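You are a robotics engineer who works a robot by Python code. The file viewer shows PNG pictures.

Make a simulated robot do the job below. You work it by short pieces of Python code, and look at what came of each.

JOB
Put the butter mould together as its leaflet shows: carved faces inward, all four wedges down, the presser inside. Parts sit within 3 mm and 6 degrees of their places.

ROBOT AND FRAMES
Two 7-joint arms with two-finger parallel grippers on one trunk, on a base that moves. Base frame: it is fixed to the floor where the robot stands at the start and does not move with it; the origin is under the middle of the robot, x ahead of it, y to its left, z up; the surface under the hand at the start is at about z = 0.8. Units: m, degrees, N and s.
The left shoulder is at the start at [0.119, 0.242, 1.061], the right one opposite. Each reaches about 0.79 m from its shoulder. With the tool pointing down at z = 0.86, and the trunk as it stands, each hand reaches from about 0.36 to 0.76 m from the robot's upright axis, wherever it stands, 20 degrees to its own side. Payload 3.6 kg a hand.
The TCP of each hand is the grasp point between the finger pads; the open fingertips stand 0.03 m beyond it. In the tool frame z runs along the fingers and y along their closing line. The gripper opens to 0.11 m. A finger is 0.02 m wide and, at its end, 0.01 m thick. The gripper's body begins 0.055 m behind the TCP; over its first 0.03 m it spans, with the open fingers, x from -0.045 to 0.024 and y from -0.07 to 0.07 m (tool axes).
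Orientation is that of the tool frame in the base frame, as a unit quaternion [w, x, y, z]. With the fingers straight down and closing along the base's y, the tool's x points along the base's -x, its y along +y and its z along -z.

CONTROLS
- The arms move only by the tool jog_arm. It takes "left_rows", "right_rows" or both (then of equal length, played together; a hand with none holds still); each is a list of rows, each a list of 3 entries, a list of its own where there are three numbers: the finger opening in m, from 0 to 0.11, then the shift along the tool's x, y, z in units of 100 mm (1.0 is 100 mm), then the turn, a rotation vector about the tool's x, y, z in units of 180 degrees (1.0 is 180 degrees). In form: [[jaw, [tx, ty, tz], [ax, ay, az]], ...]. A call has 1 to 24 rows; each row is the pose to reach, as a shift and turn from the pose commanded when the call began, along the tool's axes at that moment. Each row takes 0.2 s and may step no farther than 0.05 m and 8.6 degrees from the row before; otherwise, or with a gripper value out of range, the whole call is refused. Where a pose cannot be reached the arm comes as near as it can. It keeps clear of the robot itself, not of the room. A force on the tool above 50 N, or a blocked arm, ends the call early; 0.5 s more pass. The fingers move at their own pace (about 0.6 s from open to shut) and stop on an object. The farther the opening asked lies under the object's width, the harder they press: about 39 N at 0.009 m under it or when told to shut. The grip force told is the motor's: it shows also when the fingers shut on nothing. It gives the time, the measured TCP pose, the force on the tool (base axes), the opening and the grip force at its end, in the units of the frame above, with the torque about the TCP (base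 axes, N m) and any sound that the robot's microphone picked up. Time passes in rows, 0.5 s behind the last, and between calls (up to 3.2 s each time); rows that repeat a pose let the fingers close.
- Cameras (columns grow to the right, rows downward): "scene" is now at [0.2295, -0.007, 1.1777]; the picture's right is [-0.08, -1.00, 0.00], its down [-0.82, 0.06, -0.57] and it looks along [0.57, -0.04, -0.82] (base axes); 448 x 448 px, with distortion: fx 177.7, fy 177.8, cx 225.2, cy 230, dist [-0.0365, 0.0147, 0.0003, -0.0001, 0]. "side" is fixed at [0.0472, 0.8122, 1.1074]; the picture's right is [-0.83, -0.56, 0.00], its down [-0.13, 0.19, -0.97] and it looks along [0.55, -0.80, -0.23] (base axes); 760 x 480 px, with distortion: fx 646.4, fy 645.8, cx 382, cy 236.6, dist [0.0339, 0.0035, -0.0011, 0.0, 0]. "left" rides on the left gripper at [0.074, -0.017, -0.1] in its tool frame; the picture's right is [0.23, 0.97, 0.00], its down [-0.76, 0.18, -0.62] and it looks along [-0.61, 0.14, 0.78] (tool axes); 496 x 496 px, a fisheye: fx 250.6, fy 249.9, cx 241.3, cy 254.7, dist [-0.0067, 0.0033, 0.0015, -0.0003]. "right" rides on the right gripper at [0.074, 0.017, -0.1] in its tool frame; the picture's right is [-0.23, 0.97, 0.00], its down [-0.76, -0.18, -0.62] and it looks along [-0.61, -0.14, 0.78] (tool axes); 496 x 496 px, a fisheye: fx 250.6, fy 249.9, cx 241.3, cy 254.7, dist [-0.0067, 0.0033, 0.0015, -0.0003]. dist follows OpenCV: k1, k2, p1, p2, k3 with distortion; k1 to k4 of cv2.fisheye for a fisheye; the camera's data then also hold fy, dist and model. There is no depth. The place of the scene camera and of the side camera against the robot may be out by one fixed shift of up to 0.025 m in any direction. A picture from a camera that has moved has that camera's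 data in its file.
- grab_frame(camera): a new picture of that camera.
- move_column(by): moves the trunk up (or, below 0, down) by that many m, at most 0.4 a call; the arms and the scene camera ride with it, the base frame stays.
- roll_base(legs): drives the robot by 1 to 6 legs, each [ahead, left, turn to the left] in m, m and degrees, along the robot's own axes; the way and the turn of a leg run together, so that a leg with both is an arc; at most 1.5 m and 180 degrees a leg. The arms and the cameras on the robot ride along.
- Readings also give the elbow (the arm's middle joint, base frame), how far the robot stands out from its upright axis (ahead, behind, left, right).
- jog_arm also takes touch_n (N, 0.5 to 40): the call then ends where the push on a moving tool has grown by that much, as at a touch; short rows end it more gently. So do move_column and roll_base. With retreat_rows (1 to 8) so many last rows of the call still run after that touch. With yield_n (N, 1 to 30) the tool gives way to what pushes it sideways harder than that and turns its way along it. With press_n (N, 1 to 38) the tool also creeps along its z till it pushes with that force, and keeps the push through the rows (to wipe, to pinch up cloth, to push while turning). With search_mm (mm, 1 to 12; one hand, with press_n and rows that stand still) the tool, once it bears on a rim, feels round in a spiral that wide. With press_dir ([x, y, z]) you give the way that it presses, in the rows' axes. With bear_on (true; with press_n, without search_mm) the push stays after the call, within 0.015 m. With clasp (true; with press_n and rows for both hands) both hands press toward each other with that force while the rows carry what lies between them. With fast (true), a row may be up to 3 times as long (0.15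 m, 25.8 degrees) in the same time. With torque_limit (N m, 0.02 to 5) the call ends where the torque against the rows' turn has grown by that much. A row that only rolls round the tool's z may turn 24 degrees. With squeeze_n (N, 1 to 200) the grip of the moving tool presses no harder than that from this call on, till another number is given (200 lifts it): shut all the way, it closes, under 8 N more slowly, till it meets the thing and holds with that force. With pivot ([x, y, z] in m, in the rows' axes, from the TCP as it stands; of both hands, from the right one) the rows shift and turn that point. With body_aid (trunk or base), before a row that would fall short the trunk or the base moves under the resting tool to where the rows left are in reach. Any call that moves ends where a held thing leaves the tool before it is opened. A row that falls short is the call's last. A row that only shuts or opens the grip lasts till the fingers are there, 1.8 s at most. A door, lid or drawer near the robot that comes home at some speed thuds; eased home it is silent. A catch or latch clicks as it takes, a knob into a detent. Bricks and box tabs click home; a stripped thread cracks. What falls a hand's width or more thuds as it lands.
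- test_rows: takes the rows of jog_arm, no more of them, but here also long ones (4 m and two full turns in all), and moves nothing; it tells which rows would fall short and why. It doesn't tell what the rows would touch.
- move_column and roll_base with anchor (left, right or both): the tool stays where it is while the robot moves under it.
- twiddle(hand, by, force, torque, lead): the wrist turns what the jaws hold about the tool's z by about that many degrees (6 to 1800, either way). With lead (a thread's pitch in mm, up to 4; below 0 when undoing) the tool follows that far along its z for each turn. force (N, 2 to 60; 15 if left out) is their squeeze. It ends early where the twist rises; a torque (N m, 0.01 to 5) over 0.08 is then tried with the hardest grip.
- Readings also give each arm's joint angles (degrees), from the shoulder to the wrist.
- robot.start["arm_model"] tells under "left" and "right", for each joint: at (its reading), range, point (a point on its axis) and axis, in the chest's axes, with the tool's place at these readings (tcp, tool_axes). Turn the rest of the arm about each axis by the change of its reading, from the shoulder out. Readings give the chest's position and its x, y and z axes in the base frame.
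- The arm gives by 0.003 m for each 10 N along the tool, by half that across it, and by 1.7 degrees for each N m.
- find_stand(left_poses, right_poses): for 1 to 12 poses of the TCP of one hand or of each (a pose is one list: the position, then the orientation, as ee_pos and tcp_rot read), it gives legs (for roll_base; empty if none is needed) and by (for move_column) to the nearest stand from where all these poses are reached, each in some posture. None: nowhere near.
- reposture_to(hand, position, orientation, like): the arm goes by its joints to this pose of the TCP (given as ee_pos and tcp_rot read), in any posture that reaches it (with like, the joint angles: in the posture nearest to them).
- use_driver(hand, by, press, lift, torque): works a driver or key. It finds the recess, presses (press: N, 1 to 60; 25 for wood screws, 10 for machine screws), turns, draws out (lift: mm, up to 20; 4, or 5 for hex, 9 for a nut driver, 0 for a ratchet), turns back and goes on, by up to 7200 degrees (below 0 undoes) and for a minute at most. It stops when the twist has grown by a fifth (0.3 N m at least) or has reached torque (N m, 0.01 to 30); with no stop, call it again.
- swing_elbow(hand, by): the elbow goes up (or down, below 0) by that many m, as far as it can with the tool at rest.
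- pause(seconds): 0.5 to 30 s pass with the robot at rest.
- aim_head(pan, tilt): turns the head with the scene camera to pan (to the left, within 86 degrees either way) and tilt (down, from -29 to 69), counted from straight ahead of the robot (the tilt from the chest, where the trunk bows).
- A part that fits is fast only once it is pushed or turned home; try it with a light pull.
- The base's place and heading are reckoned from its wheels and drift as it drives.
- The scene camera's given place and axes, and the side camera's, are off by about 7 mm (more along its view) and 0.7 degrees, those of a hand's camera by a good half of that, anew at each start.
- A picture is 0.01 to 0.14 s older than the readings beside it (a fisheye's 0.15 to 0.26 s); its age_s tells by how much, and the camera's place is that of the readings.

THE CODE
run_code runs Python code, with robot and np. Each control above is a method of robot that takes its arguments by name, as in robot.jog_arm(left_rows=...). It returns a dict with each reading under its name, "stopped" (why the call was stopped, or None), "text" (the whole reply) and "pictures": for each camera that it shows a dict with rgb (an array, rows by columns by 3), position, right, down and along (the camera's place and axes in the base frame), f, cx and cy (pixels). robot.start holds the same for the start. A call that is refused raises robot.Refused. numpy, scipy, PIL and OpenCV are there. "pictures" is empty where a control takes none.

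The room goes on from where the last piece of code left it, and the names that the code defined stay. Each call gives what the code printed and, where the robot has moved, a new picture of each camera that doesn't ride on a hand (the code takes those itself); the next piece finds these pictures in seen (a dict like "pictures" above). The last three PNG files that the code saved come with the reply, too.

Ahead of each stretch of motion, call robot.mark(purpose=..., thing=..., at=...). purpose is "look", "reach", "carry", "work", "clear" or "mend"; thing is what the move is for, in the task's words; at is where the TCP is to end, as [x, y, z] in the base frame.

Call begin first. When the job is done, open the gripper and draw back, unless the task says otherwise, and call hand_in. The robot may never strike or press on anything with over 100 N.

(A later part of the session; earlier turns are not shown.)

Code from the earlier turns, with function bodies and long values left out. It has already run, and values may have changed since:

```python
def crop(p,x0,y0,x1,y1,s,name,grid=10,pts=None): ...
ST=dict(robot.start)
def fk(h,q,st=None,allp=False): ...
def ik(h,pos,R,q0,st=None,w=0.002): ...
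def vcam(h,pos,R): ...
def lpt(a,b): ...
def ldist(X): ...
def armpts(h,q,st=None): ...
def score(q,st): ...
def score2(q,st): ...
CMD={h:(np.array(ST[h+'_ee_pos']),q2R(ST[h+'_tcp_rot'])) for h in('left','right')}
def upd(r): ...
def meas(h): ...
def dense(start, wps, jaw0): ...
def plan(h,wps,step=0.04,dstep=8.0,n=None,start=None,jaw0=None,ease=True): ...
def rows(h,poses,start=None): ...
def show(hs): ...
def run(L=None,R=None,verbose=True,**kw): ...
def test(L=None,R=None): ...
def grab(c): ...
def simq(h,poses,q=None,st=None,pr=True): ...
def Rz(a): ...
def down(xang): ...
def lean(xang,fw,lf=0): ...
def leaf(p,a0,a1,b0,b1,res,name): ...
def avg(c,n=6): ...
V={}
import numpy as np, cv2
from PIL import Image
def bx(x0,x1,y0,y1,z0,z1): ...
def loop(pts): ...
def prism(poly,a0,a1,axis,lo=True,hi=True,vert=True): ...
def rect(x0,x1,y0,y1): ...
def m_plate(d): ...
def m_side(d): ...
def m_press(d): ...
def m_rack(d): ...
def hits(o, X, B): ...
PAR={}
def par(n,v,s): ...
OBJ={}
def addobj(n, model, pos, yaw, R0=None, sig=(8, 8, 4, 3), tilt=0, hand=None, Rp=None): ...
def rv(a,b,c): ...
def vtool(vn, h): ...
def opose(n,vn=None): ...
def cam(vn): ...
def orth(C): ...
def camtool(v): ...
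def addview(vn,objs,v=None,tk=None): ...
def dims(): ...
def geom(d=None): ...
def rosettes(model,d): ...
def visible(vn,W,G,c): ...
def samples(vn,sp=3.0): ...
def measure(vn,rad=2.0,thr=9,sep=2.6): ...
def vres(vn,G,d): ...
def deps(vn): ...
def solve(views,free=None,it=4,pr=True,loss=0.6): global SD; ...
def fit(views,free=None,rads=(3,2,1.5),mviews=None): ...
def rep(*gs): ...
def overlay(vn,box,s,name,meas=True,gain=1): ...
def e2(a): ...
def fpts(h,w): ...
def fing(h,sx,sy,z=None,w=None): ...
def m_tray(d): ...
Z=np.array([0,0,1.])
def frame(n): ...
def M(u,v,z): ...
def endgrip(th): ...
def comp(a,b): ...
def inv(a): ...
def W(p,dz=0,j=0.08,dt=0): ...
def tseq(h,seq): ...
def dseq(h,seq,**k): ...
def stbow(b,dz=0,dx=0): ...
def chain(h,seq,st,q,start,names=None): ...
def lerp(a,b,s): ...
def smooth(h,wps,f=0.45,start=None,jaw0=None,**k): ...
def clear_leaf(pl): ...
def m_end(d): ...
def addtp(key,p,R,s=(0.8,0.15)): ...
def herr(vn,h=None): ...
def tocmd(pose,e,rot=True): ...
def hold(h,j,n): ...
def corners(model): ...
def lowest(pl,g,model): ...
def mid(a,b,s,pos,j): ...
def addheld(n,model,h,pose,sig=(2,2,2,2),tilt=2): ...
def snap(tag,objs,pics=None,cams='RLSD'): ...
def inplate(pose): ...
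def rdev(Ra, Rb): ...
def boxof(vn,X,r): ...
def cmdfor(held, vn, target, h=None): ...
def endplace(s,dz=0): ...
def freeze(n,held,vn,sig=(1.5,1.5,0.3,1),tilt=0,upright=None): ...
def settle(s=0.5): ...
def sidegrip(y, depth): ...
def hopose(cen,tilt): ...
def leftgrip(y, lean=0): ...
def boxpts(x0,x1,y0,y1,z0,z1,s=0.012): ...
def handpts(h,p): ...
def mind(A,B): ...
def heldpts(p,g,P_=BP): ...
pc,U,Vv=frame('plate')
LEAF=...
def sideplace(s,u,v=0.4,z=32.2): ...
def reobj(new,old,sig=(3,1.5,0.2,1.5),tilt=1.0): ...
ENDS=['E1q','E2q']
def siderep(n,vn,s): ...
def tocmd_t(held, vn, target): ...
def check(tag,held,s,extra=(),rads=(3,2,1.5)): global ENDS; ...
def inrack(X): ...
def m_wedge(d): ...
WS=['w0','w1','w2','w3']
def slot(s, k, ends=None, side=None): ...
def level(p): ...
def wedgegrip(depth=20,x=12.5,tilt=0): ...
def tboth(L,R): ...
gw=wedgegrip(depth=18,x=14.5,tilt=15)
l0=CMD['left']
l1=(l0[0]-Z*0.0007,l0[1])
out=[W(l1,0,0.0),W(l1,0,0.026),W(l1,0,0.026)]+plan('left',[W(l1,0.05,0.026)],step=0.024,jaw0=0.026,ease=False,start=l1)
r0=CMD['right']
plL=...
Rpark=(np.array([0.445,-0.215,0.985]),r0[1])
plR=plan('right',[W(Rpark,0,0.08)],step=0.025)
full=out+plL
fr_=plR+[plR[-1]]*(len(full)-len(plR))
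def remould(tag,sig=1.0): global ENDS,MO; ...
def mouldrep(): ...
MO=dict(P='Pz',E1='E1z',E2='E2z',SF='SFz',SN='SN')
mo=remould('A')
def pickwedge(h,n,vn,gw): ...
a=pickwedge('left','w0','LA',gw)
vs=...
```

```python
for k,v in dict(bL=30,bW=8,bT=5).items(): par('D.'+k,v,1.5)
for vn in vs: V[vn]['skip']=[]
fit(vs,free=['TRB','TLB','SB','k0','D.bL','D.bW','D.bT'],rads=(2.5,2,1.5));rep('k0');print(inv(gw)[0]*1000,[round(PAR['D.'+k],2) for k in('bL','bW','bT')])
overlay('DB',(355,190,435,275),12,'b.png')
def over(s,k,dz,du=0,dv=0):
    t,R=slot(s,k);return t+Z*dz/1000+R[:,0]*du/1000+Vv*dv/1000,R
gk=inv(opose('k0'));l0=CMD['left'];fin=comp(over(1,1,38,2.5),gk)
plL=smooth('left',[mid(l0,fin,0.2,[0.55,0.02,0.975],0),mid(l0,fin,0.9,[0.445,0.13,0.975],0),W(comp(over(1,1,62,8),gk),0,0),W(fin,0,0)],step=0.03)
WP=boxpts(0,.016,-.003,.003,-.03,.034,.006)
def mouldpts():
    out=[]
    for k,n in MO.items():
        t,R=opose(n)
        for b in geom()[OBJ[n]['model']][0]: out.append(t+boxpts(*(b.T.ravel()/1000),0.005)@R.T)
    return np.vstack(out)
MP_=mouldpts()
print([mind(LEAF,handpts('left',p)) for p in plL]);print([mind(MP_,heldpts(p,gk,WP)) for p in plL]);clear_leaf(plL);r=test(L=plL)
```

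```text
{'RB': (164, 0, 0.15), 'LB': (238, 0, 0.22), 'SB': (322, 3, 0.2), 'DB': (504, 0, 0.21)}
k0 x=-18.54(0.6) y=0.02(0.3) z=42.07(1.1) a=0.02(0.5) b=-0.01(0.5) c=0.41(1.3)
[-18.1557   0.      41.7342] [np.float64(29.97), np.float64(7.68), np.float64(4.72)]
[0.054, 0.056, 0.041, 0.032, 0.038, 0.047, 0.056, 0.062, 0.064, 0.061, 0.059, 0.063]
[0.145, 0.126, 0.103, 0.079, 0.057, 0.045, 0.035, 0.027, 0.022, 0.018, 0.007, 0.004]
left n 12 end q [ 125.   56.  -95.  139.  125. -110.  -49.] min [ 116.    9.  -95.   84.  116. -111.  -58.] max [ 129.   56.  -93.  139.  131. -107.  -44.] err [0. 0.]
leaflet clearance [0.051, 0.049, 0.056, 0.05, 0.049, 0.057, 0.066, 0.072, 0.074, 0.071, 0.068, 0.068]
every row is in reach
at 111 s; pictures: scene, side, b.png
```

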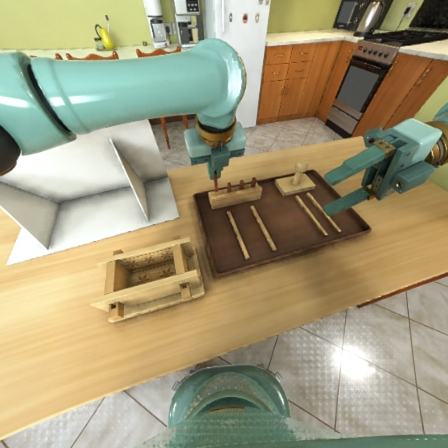

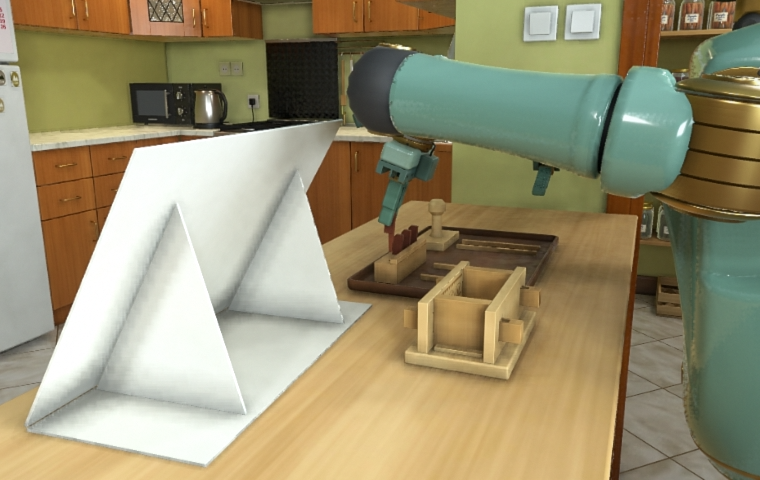

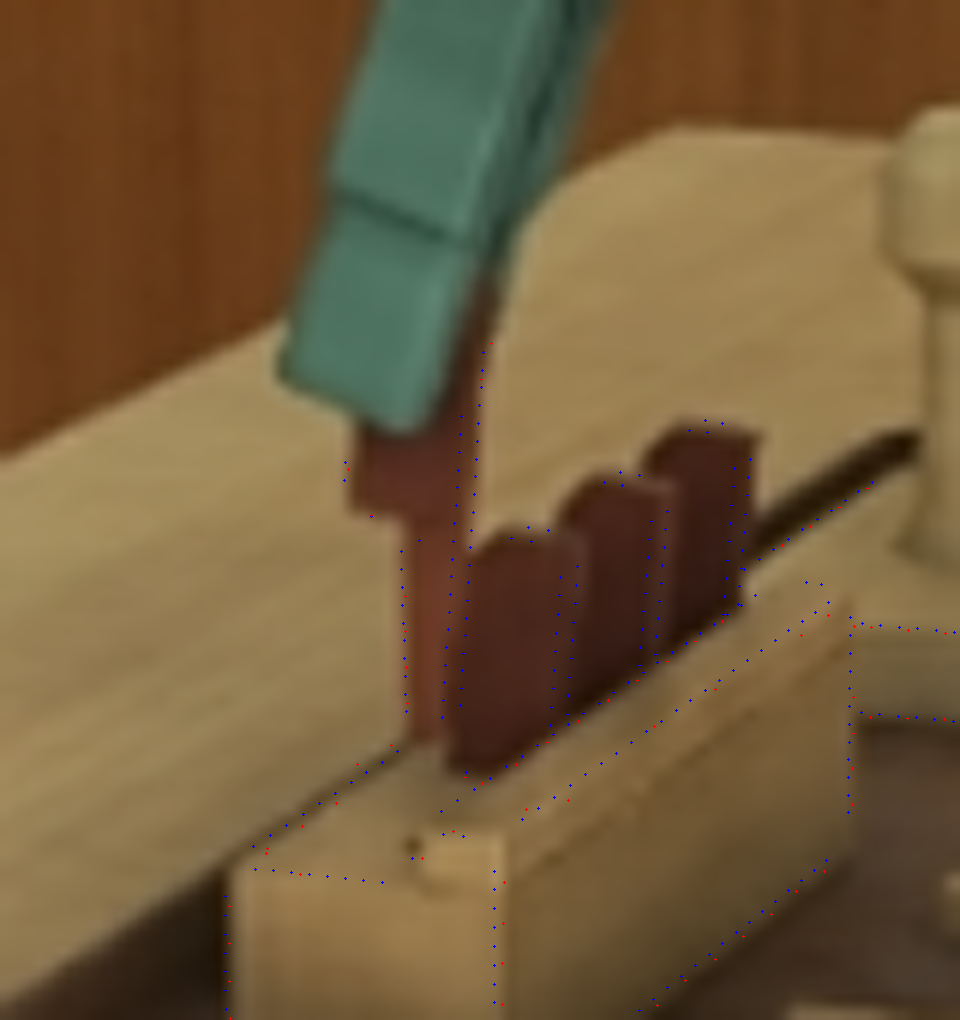

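```python
plL=smooth('left',[mid(l0,fin,0.2,[0.535,0.005,0.97],0),mid(l0,fin,0.9,[0.445,0.13,0.975],0),W(comp(over(1,1,62,8),gk),0,0),W(comp(over(1,1,46,4),gk),0,0),W(fin,0,0)],step=0.03)
run(L=plL);settle()
def wrep(n,vn,s,k):
    t,R=opose(n,vn);ts,Rs=slot(s,k);f=lambda X:(np.array([Rs[:,0],Vv,Z])@(X-ts)*1000).round(2)
    print('wedge origin (out,v,z)',f(t),'tip',f(t-R[:,2]*PAR['D.bL']/1000),'rot',rdev(R,Rs).round(2))
def wlook(tag,n,h,s,k,others,free=(),rads=(3,2,1.5)):
    global vs
    vs=snap(tag,list(MO.values())+others+[n])
    fit(vs,free=['TR'+tag,'TL'+tag,'S'+tag,n]+list(free),rads=rads);vn=h[0].upper()+tag
    rep(n);wrep(n,vn,s,k);print('herr',herr(vn)[0]*1000)
    X=slot(s,k)[0]+Z*0.012
    overlay(vn,boxof(vn,X,55),8,'a.png',gain=1.15);overlay('D'+tag,boxof('D'+tag,X,45),10,'b.png')
    o='RL'[h=='right']+tag;overlay(o,boxof(o,X,36),12,'c.png',gain=1.15)
wlook('C','k0','left',1,1,['rack','w1','w2','w3','pr'],free=mo);mouldrep()
```

```text
t 114.0 ["left joints allow a turn about the tool's z of: [160.0, -240.0]"] chest [0.1, 0.0003, 1.0672]
left pos [0.4186 0.2102 0.9401] err mm [-2.  -1.3 -0.7] rot err [-0.2  0.2  0.6] F [0.5, 0.2, 0.5] T [0.02, 0.04, 0.02] w 0.0058 g 38.6 q [124.1, 55.5, -94.8, 139.0, 125.7, -110.0, -48.0]
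{'RC': (175, 0, 0.15), 'LC': (243, 0, 0.19), 'SC': (330, 3, 0.2), 'DC': (476, 0, 0.19)}
k0 x=-17.79(0.5) y=0.01(0.3) z=41.99(1.1) a=-0.01(0.5) b=-0.00(0.5) c=1.67(0.8)
wedge origin (out,v,z) [ 1.81 -1.16 38.76] tip [ 2.45 -1.3   8.8 ] rot [-0.28 -1.22  0.58]
herr [-1.6871 -1.4917  0.4632]
plate [ 1.68  0.5  -0.  ] 12.76
  E1 [ 0.68 63.23 32.3 ] [-0.35  0.06  0.14]
  E2 [  0.83 -62.86  32.28] [-0.29 -0.13  0.04]
  SF [38.29 -0.02 32.1 ] [ 0.11 -0.08  0.2 ]
  SN [-37.22  -0.05  32.2 ] [ 0.17 -0.15  0.23]
at 114 s; pictures: scene, side, a.png, b.png, c.png
```

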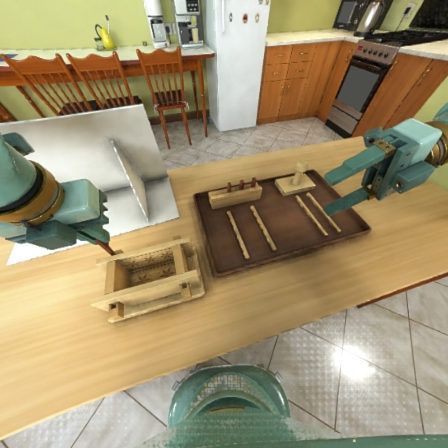

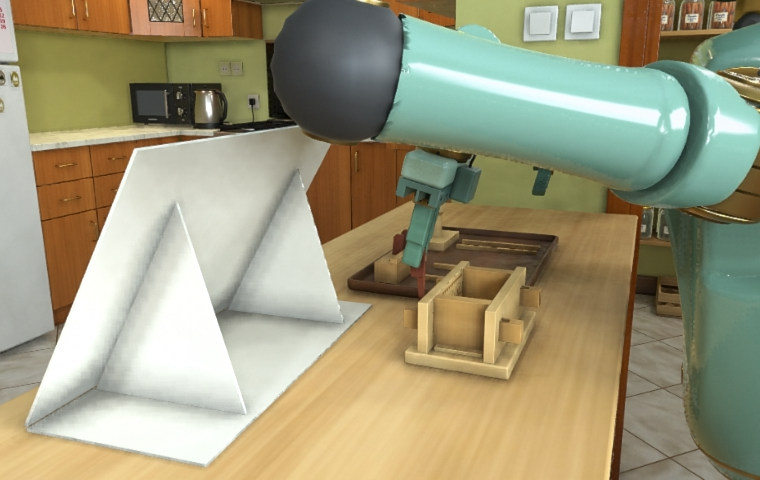

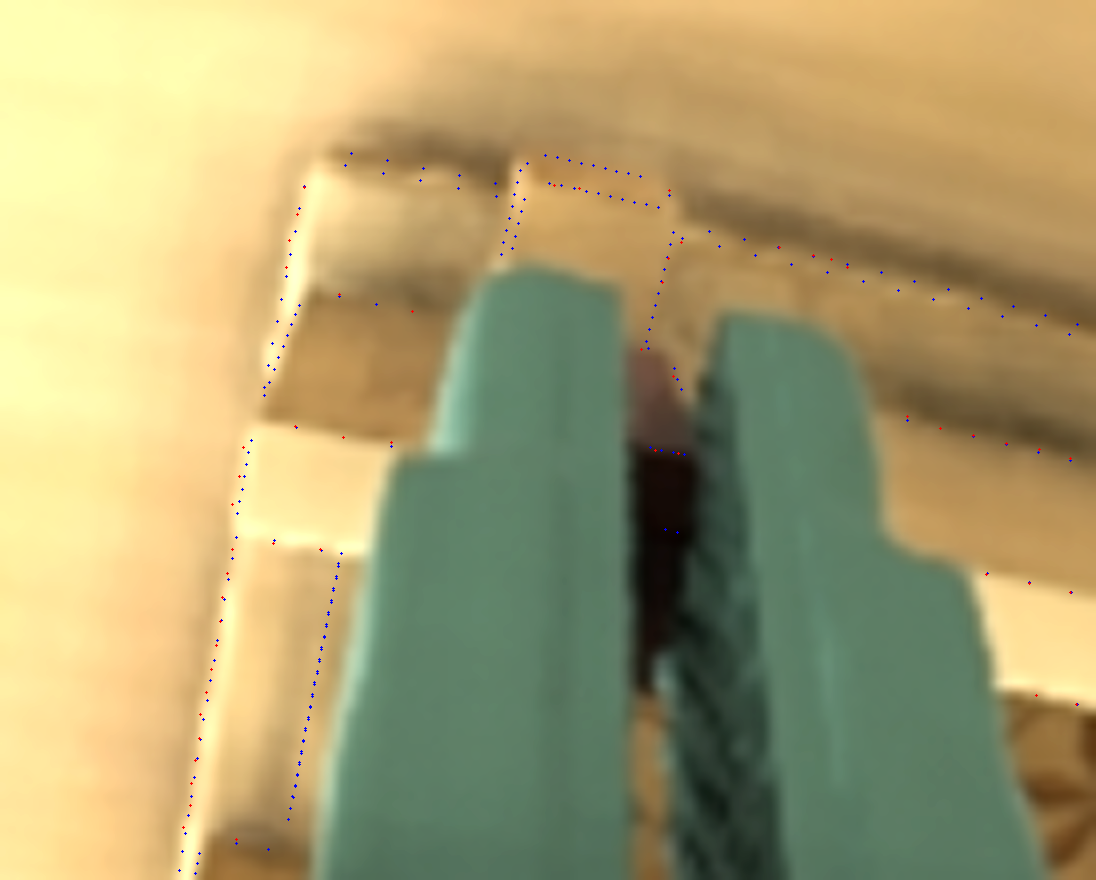

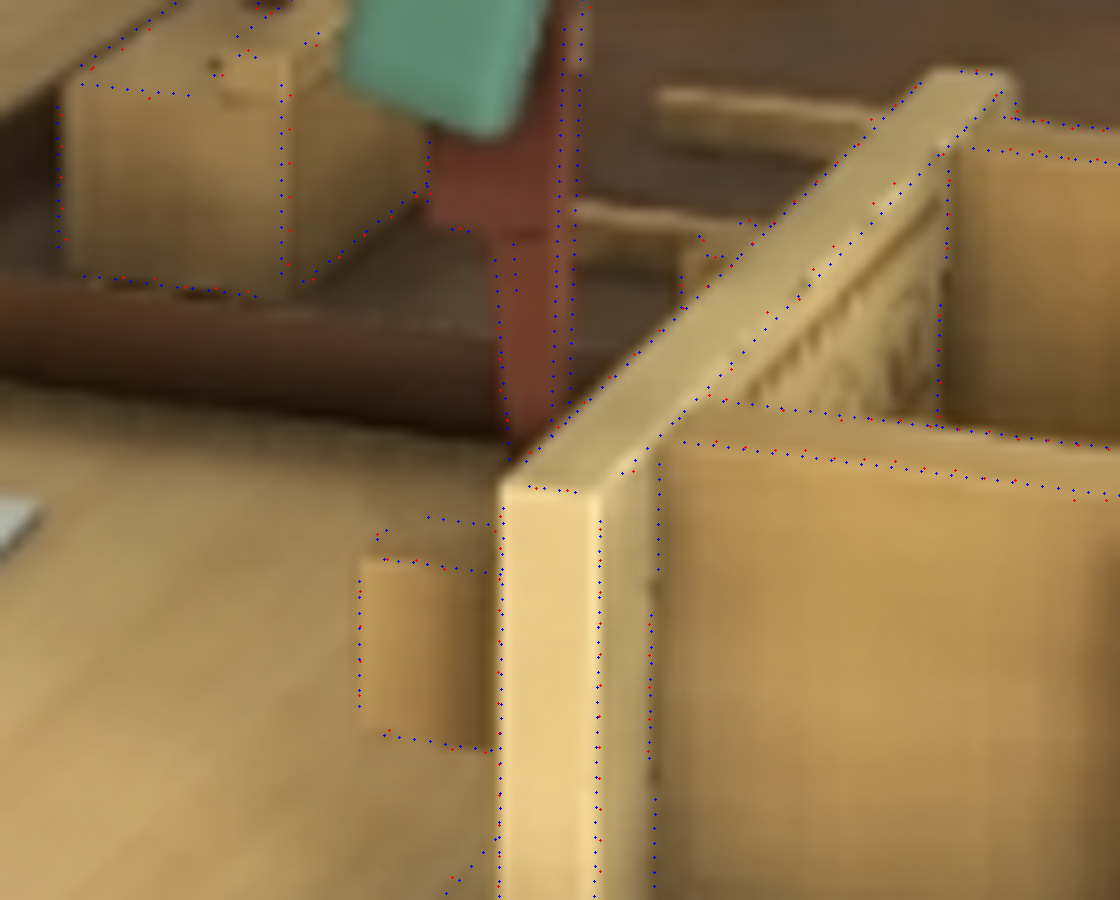

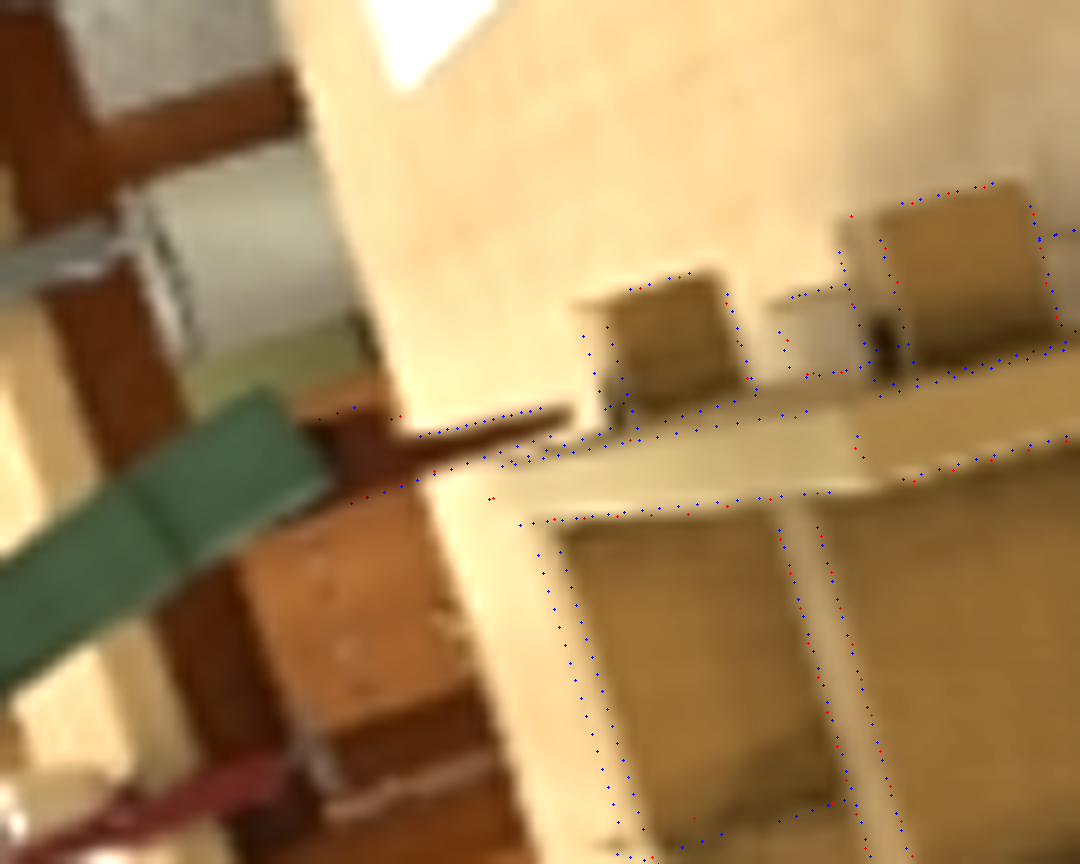

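```python
def setwedge(n,vn,s,k,dv=0,z0=33):
    h=OBJ[n]['hand']
    p1=cmdfor(n,vn,over(s,k,z0,1.6,dv));p2=cmdfor(n,vn,over(s,k,14,1.0,dv));p3=cmdfor(n,vn,over(s,k,-2.5,0.6,dv))
    pl=plan(h,[W(p1,0,0)],step=0.003,dstep=1,ease=False)+plan(h,[W(p2,0,0),W(p3,0,0)],step=0.0035,start=p1,ease=False)
    r=run(**{h[0].upper():pl},touch_n=5);r=settle();print('mean',r[h+'_mean force'],'above aim',(meas(h)[0]-p3[0])*1000)
setwedge('k0','LC',1,1)
wlook('E','k0','left',1,1,['rack','w1','w2','w3','pr'])
```

```text
t 117.7 ["left joints allow a turn about the tool's z of: [150.0, -230.0]"] chest [0.0998, 0.0002, 1.0673]
left pos [0.4194 0.2114 0.9015] err mm [-0.7 -0.9  2.1] rot err [-0.1 -0.1  0.3] F [1.1, 0.3, 4.9] T [0.03, -0.06, 0.0] w 0.0058 g 38.8 q [117.1, 55.9, -96.4, 139.6, 117.2, -107.5, -49.5]
mean [0.81, -0.1, 4.22] above aim [-0.6252 -0.872   1.9831]
{'RE': (158, 0, 0.13), 'LE': (236, 0, 0.25), 'SE': (317, 3, 0.23), 'DE': (457, 0, 0.35)}
k0 x=-17.75(1.0) y=-0.00(0.3) z=41.81(1.7) a=0.00(0.5) b=0.01(0.5) c=1.49(1.5)
wedge origin (out,v,z) [ 1.22  0.31 -0.23] tip [  1.32   0.38 -30.2 ] rot [ 0.13 -0.19 -0.12]
herr [-1.4127 -1.2335  2.5906]
at 118 s; pictures: scene, side, a.png, b.png, c.png
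```

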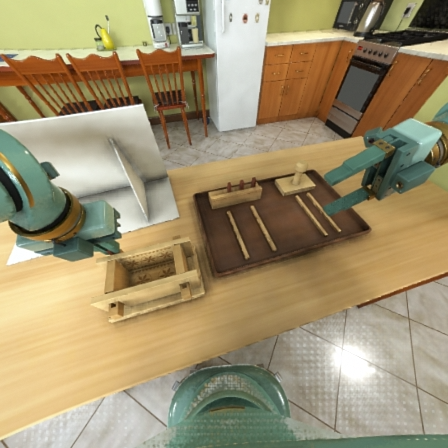

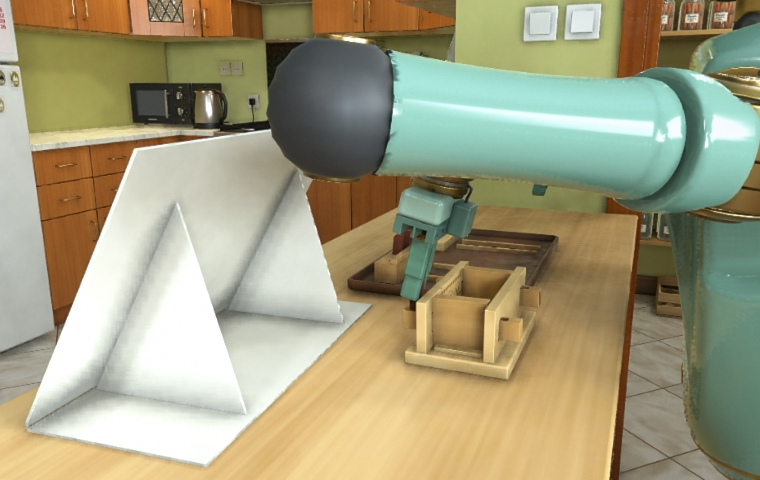

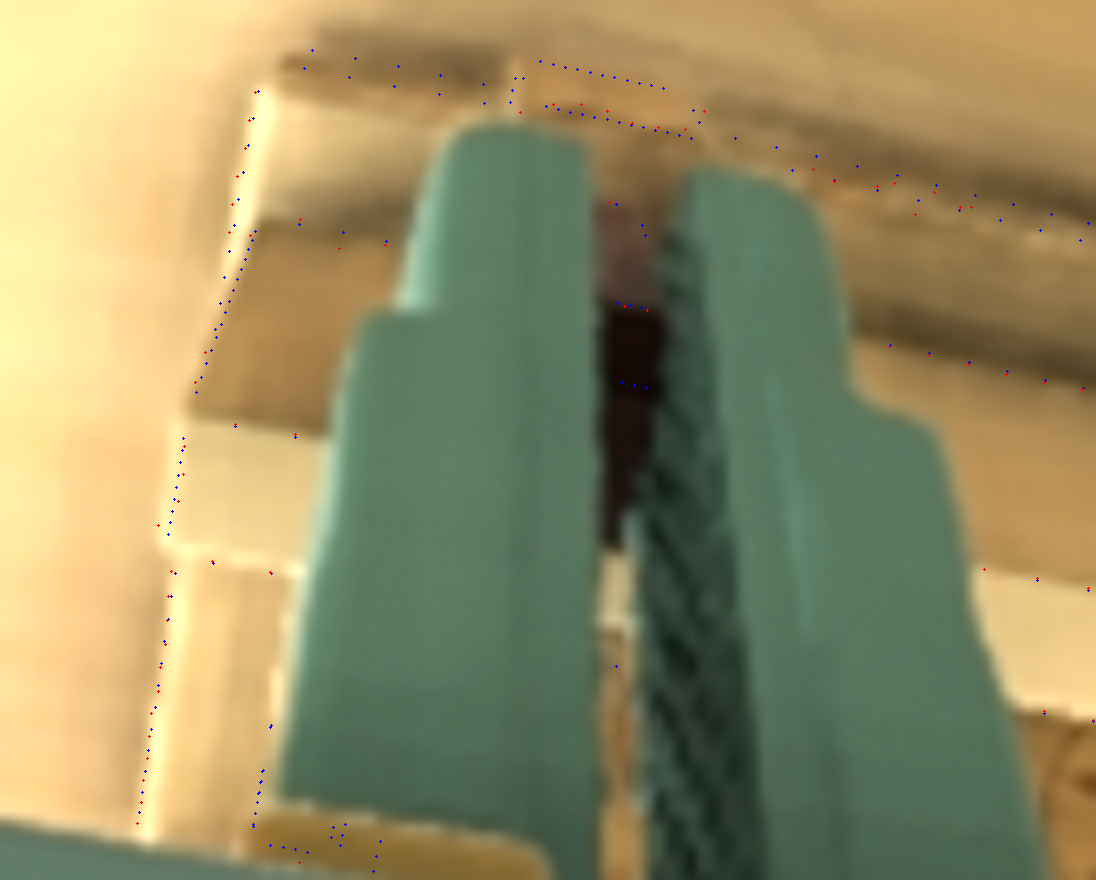

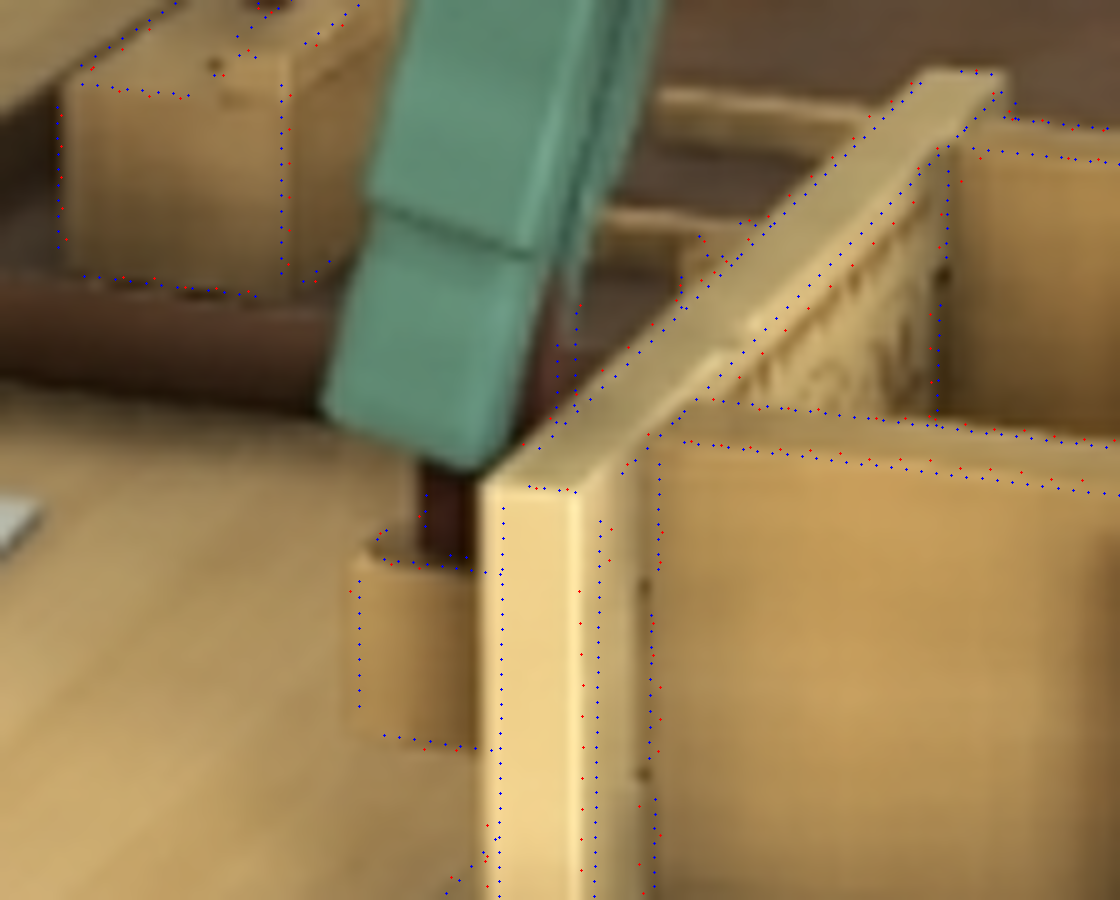

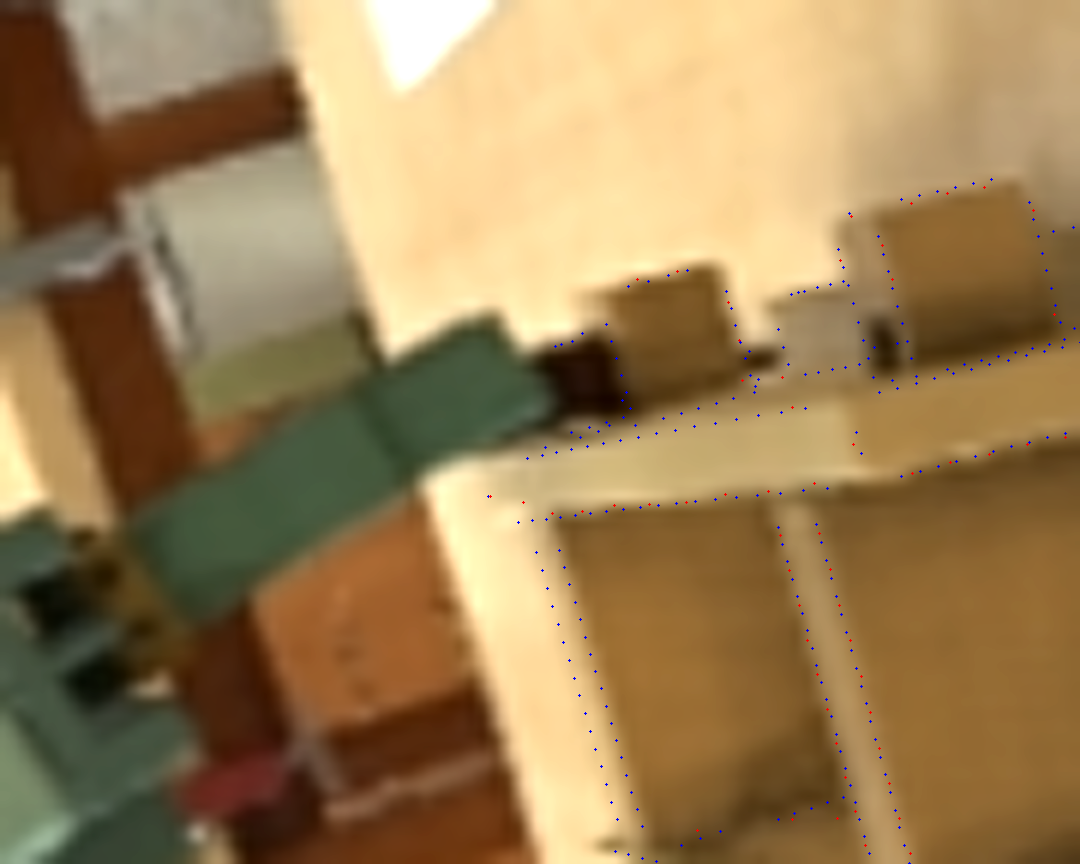

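```python
p=robot.grab_frame(camera='scene')['pictures']['scene'];Image.fromarray(cv2.resize(p['rgb'],None,fx=2,fy=2,interpolation=cv2.INTER_CUBIC)).save('a.png')
p=robot.grab_frame(camera='side')['pictures']['side'];Image.fromarray(cv2.resize(p['rgb'],None,fx=1.5,fy=1.5,interpolation=cv2.INTER_CUBIC)).save('b.png')
p=robot.grab_frame(camera='left')['pictures']['left'];Image.fromarray(cv2.resize(p['rgb'],None,fx=2,fy=2,interpolation=cv2.INTER_CUBIC)).save('c.png')
```

```text
at 118 s; pictures: a.png, b.png, c.png
```

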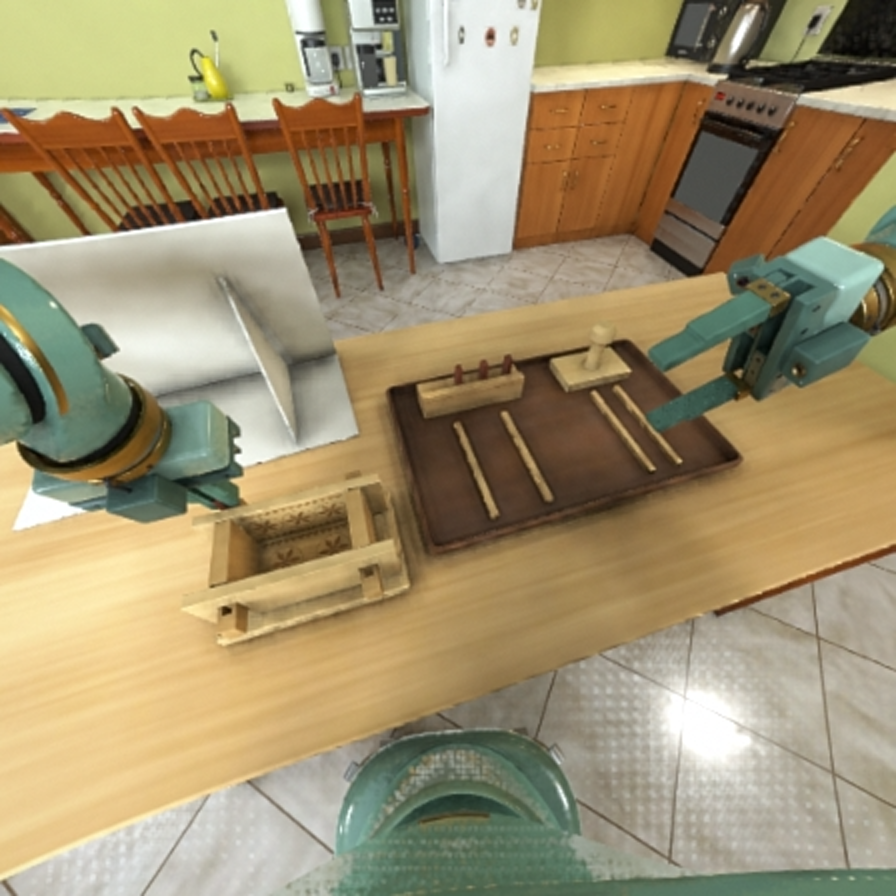

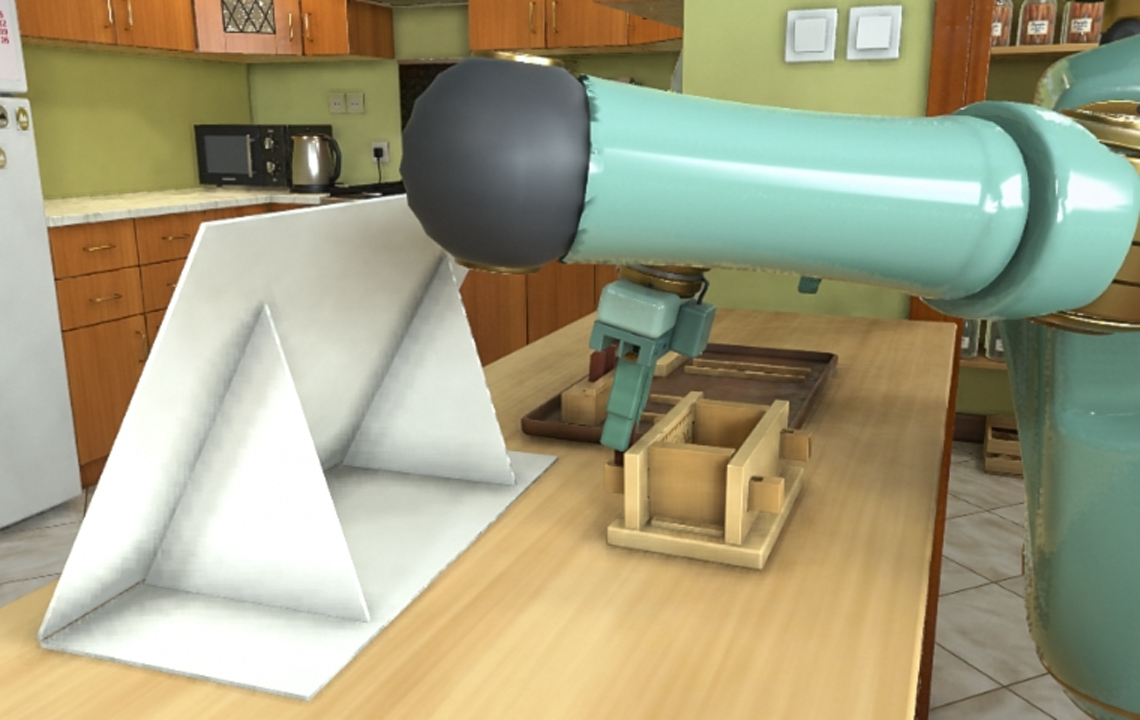

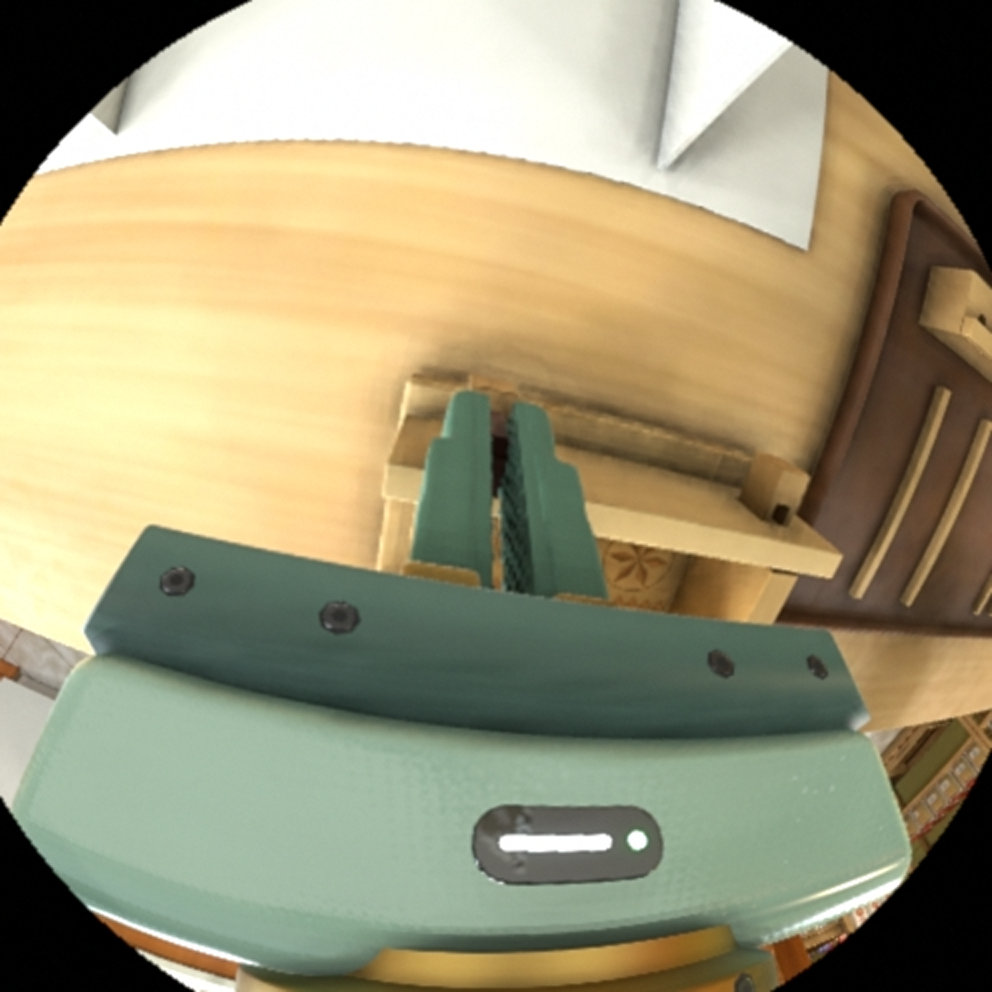

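```python
print(gw, opose('w1'), meas('left'))
print(opose('w2')[0],opose('w3')[0],opose('rack')[0])
a=comp(opose('w1'),gw)
m=meas('left');c=CMD['left']
p0=(c[0]+Z*0.002,c[1])
rel=[(p0[0],p0[1],0.012),(p0[0],p0[1],0.02)]
pl=smooth('left',[W(p0,0.045,0.022),mid(p0,a,0.5,(0.50,0.06,0.955),0.022),mid(p0,a,0.9,(0.555,-0.03,0.945),0.022),W(a,0.028,.022)],start=p0,jaw0=0.02,step=0.035)
print(len(pl));clear_leaf(rel+pl)
MP=mouldpts()
print([mind(MP,handpts('left',p)) for p in pl]);print([mind(LEAF,handpts('left',p)) for p in pl])
print(np.array([p[0] for p in pl]))
r=test(L=rel+pl)
print([mind(handpts('right',W(CMD['right'],0,0.08)),handpts('left',p)) for p in pl])
```

```text
(array([0.0067, 0.    , 0.045 ]), array([[ 0.9659,  0.    ,  0.2588],
       [ 0.    , -1.    ,  0.    ],
       [ 0.2588,  0.    , -0.9659]])) (array([ 0.6069, -0.0416,  0.8372]), array([[ 0.9729, -0.2218, -0.0647],
       [ 0.2213,  0.9751, -0.015 ],
       [ 0.0664,  0.0002,  0.9978]])) (array([0.4195, 0.2114, 0.9014]), array([[ 0.9497,  0.2166,  0.2261],
       [ 0.2101, -0.9763,  0.0527],
       [ 0.2321, -0.0026, -0.9727]]))
[ 0.615  -0.0766  0.8372] [ 0.6228 -0.1118  0.8372] [ 0.6175 -0.0578  0.8371]
12
left n 14 end q [ 112.   -1.  -94.   70.  111. -105.  -63.] min [ 112.   -1.  -96.   70.  111. -110.  -63.] max [ 124.   56.  -94.  140.  126. -105.  -45.] err [0. 0.]
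leaflet clearance [0.07, 0.07, 0.066, 0.063, 0.058, 0.054, 0.049, 0.045, 0.05, 0.067, 0.082, 0.073, 0.059, 0.054]
[0.016, 0.038, 0.047, 0.054, 0.061, 0.068, 0.075, 0.088, 0.111, 0.116, 0.121, 0.125]
[0.065, 0.056, 0.051, 0.045, 0.04, 0.034, 0.03, 0.047, 0.075, 0.092, 0.092, 0.093]
[[ 0.4201  0.2123  0.9217]
 [ 0.4303  0.1929  0.9429]
 [ 0.4458  0.1634  0.9486]
 [ 0.4614  0.1335  0.9509]
 [ 0.4772  0.1037  0.9523]
 [ 0.4934  0.074   0.9529]
 [ 0.5099  0.0445  0.9523]
 [ 0.5272  0.0155  0.9501]
 [ 0.5463 -0.0119  0.9454]
 [ 0.571  -0.0318  0.9347]
 [ 0.5992 -0.0386  0.9176]
 [ 0.6106 -0.0408  0.9106]]
every row is in reach
[0.301, 0.28, 0.248, 0.215, 0.184, 0.153, 0.124, 0.098, 0.079, 0.081, 0.104, 0.111]
at 118 s; pictures: scene, side
```

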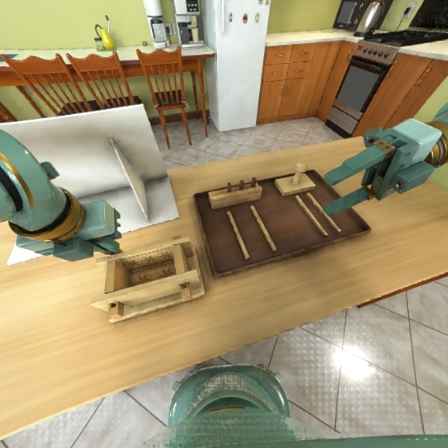

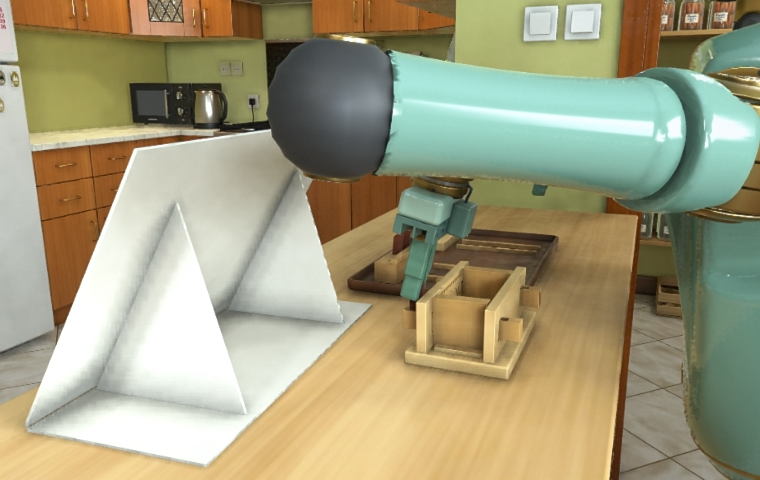

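```python
robot.mark(purpose='clear',thing='first wedge',at=[float(x) for x in pl[1][0]])
r=run(L=rel)
robot.mark(purpose='reach',thing='second wedge',at=[float(x) for x in a[0]])
r=run(L=pl);settle()
mo=remould('F')
freeze('W0','k0','LE',sig=(2,1,1,2),tilt=3)
vs=snap('F',mo+['W0','rack','w1','w2','w3'])
fit(vs,free=['TRF','TLF','SF','w1']+mo+['W0']) if False else None
print(vs,[k for k in PAR if k.startswith('SF') or k.startswith('SE')][:30])
```

```text
t 118.7 ["left joints allow a turn about the tool's z of: [150.0, -230.0]"] chest [0.1001, 0.0003, 1.0671]
left pos [0.4189 0.2114 0.9018] err mm [-1.2 -0.9  0.4] rot err [-0.1 -0.1  0.3] F [0.8, -0.5, -0.6] T [0.02, 0.03, 0.0] w 0.0198 g 0.1 q [117.3, 55.9, -96.4, 139.7, 117.4, -107.6, -49.4]
t 121.5 ["left joints allow a turn about the tool's z of: [110.0, -260.0]"] chest [0.1002, 0.0001, 1.0672]
left pos [ 0.6126 -0.0416  0.9111] err mm [ 2.  -0.8  0.5] rot err [-0.   0.3  0.3] F [-0.5, 0.2, -0.2] T [-0.02, -0.09, -0.04] w 0.0217 g 0.1 q [111.7, -1.2, -92.7, 68.9, 111.6, -105.9, -62.8]
['RF', 'LF', 'SF', 'DF'] ['SF.x', 'SF.y', 'SF.z', 'SF.a', 'SF.b', 'SF.c', 'SFx.x', 'SFx.y', 'SFx.z', 'SFx.a', 'SFx.b', 'SFx.c', 'SFy.x', 'SFy.y', 'SFy.z', 'SFy.a', 'SFy.b', 'SFy.c', 'SFz.x', 'SFz.y', 'SFz.z', 'SFz.a', 'SFz.b', 'SFz.c', 'SF_A.x', 'SF_A.y', 'SF_A.z', 'SF_A.a', 'SF_A.b', 'SF_A.c']
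at 122 s; pictures: scene, side
```

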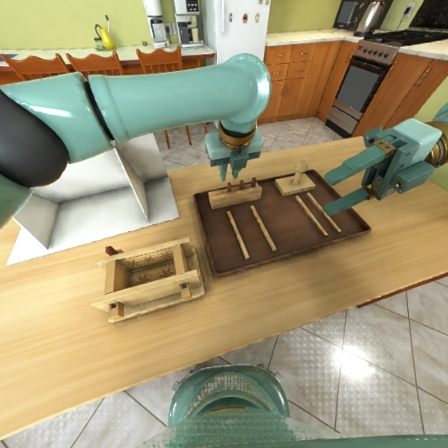

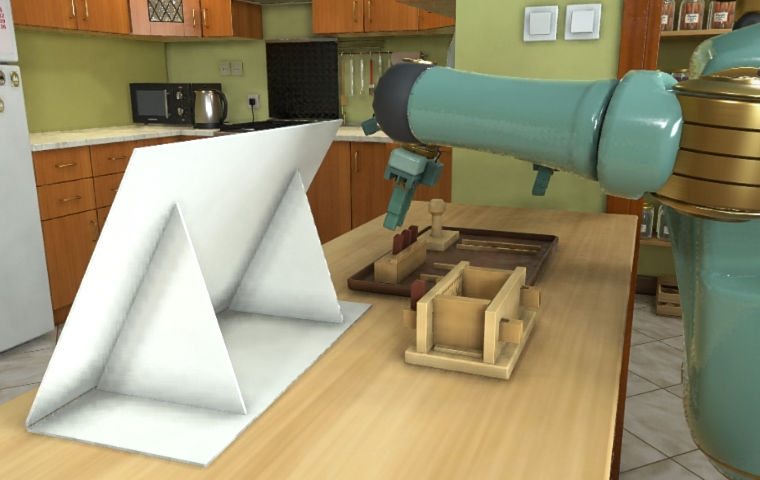

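```python
vs=snap('G',mo+['W0','rack','w1','w2','w3'])
fit(vs,free=['TRG','TLG','SG','w1','W0']+mo,rads=(3,2,1.5))
mouldrep();rep('w1','W0');wrep('W0',None,1,1);print(herr('LG')[0]*1000)
overlay('DG',boxof('DG',M(0,0,30),75),6,'a.png')
overlay('SG',boxof('SG',M(0,0,30),50),9,'b.png')
overlay('LG',boxof('LG',opose('w1')[0]+Z*0.02,60),8,'c.png',gain=1.15)
```

```text
{'RG': (164, 0, 0.16), 'LG': (209, 1, 0.23), 'SG': (281, 3, 0.2), 'DG': (483, 0, 0.21)}
plate [ 1.76  0.45 -0.  ] 12.76
  E1 [ 1.71 63.24 32.27] [-0.28 -0.02  0.17]
  E2 [  0.67 -62.67  32.23] [-0.27 -0.13  0.08]
  SF [38.71  0.46 32.16] [ 0.06 -0.22 -0.25]
  SN [-37.35   0.14  32.16] [ 0.17 -0.39  0.24]
w1 x=605.66(0.8) y=-42.07(0.5) z=837.20(0.3) a=12.87(1.0) b=0.29(0.8) c=-2.58(1.6)
W0 x=411.38(0.8) y=209.46(0.8) z=857.36(0.8) a=-0.03(1.9) b=-0.15(2.0) c=-0.31(2.2)
wedge origin (out,v,z) [-0.04  0.32 -0.03] tip [  0.2    0.28 -30.  ] rot [-0.09 -0.46 -0.18]
[ 3.4231 -0.8365  1.7947]
at 122 s; pictures: a.png, b.png, c.png
```

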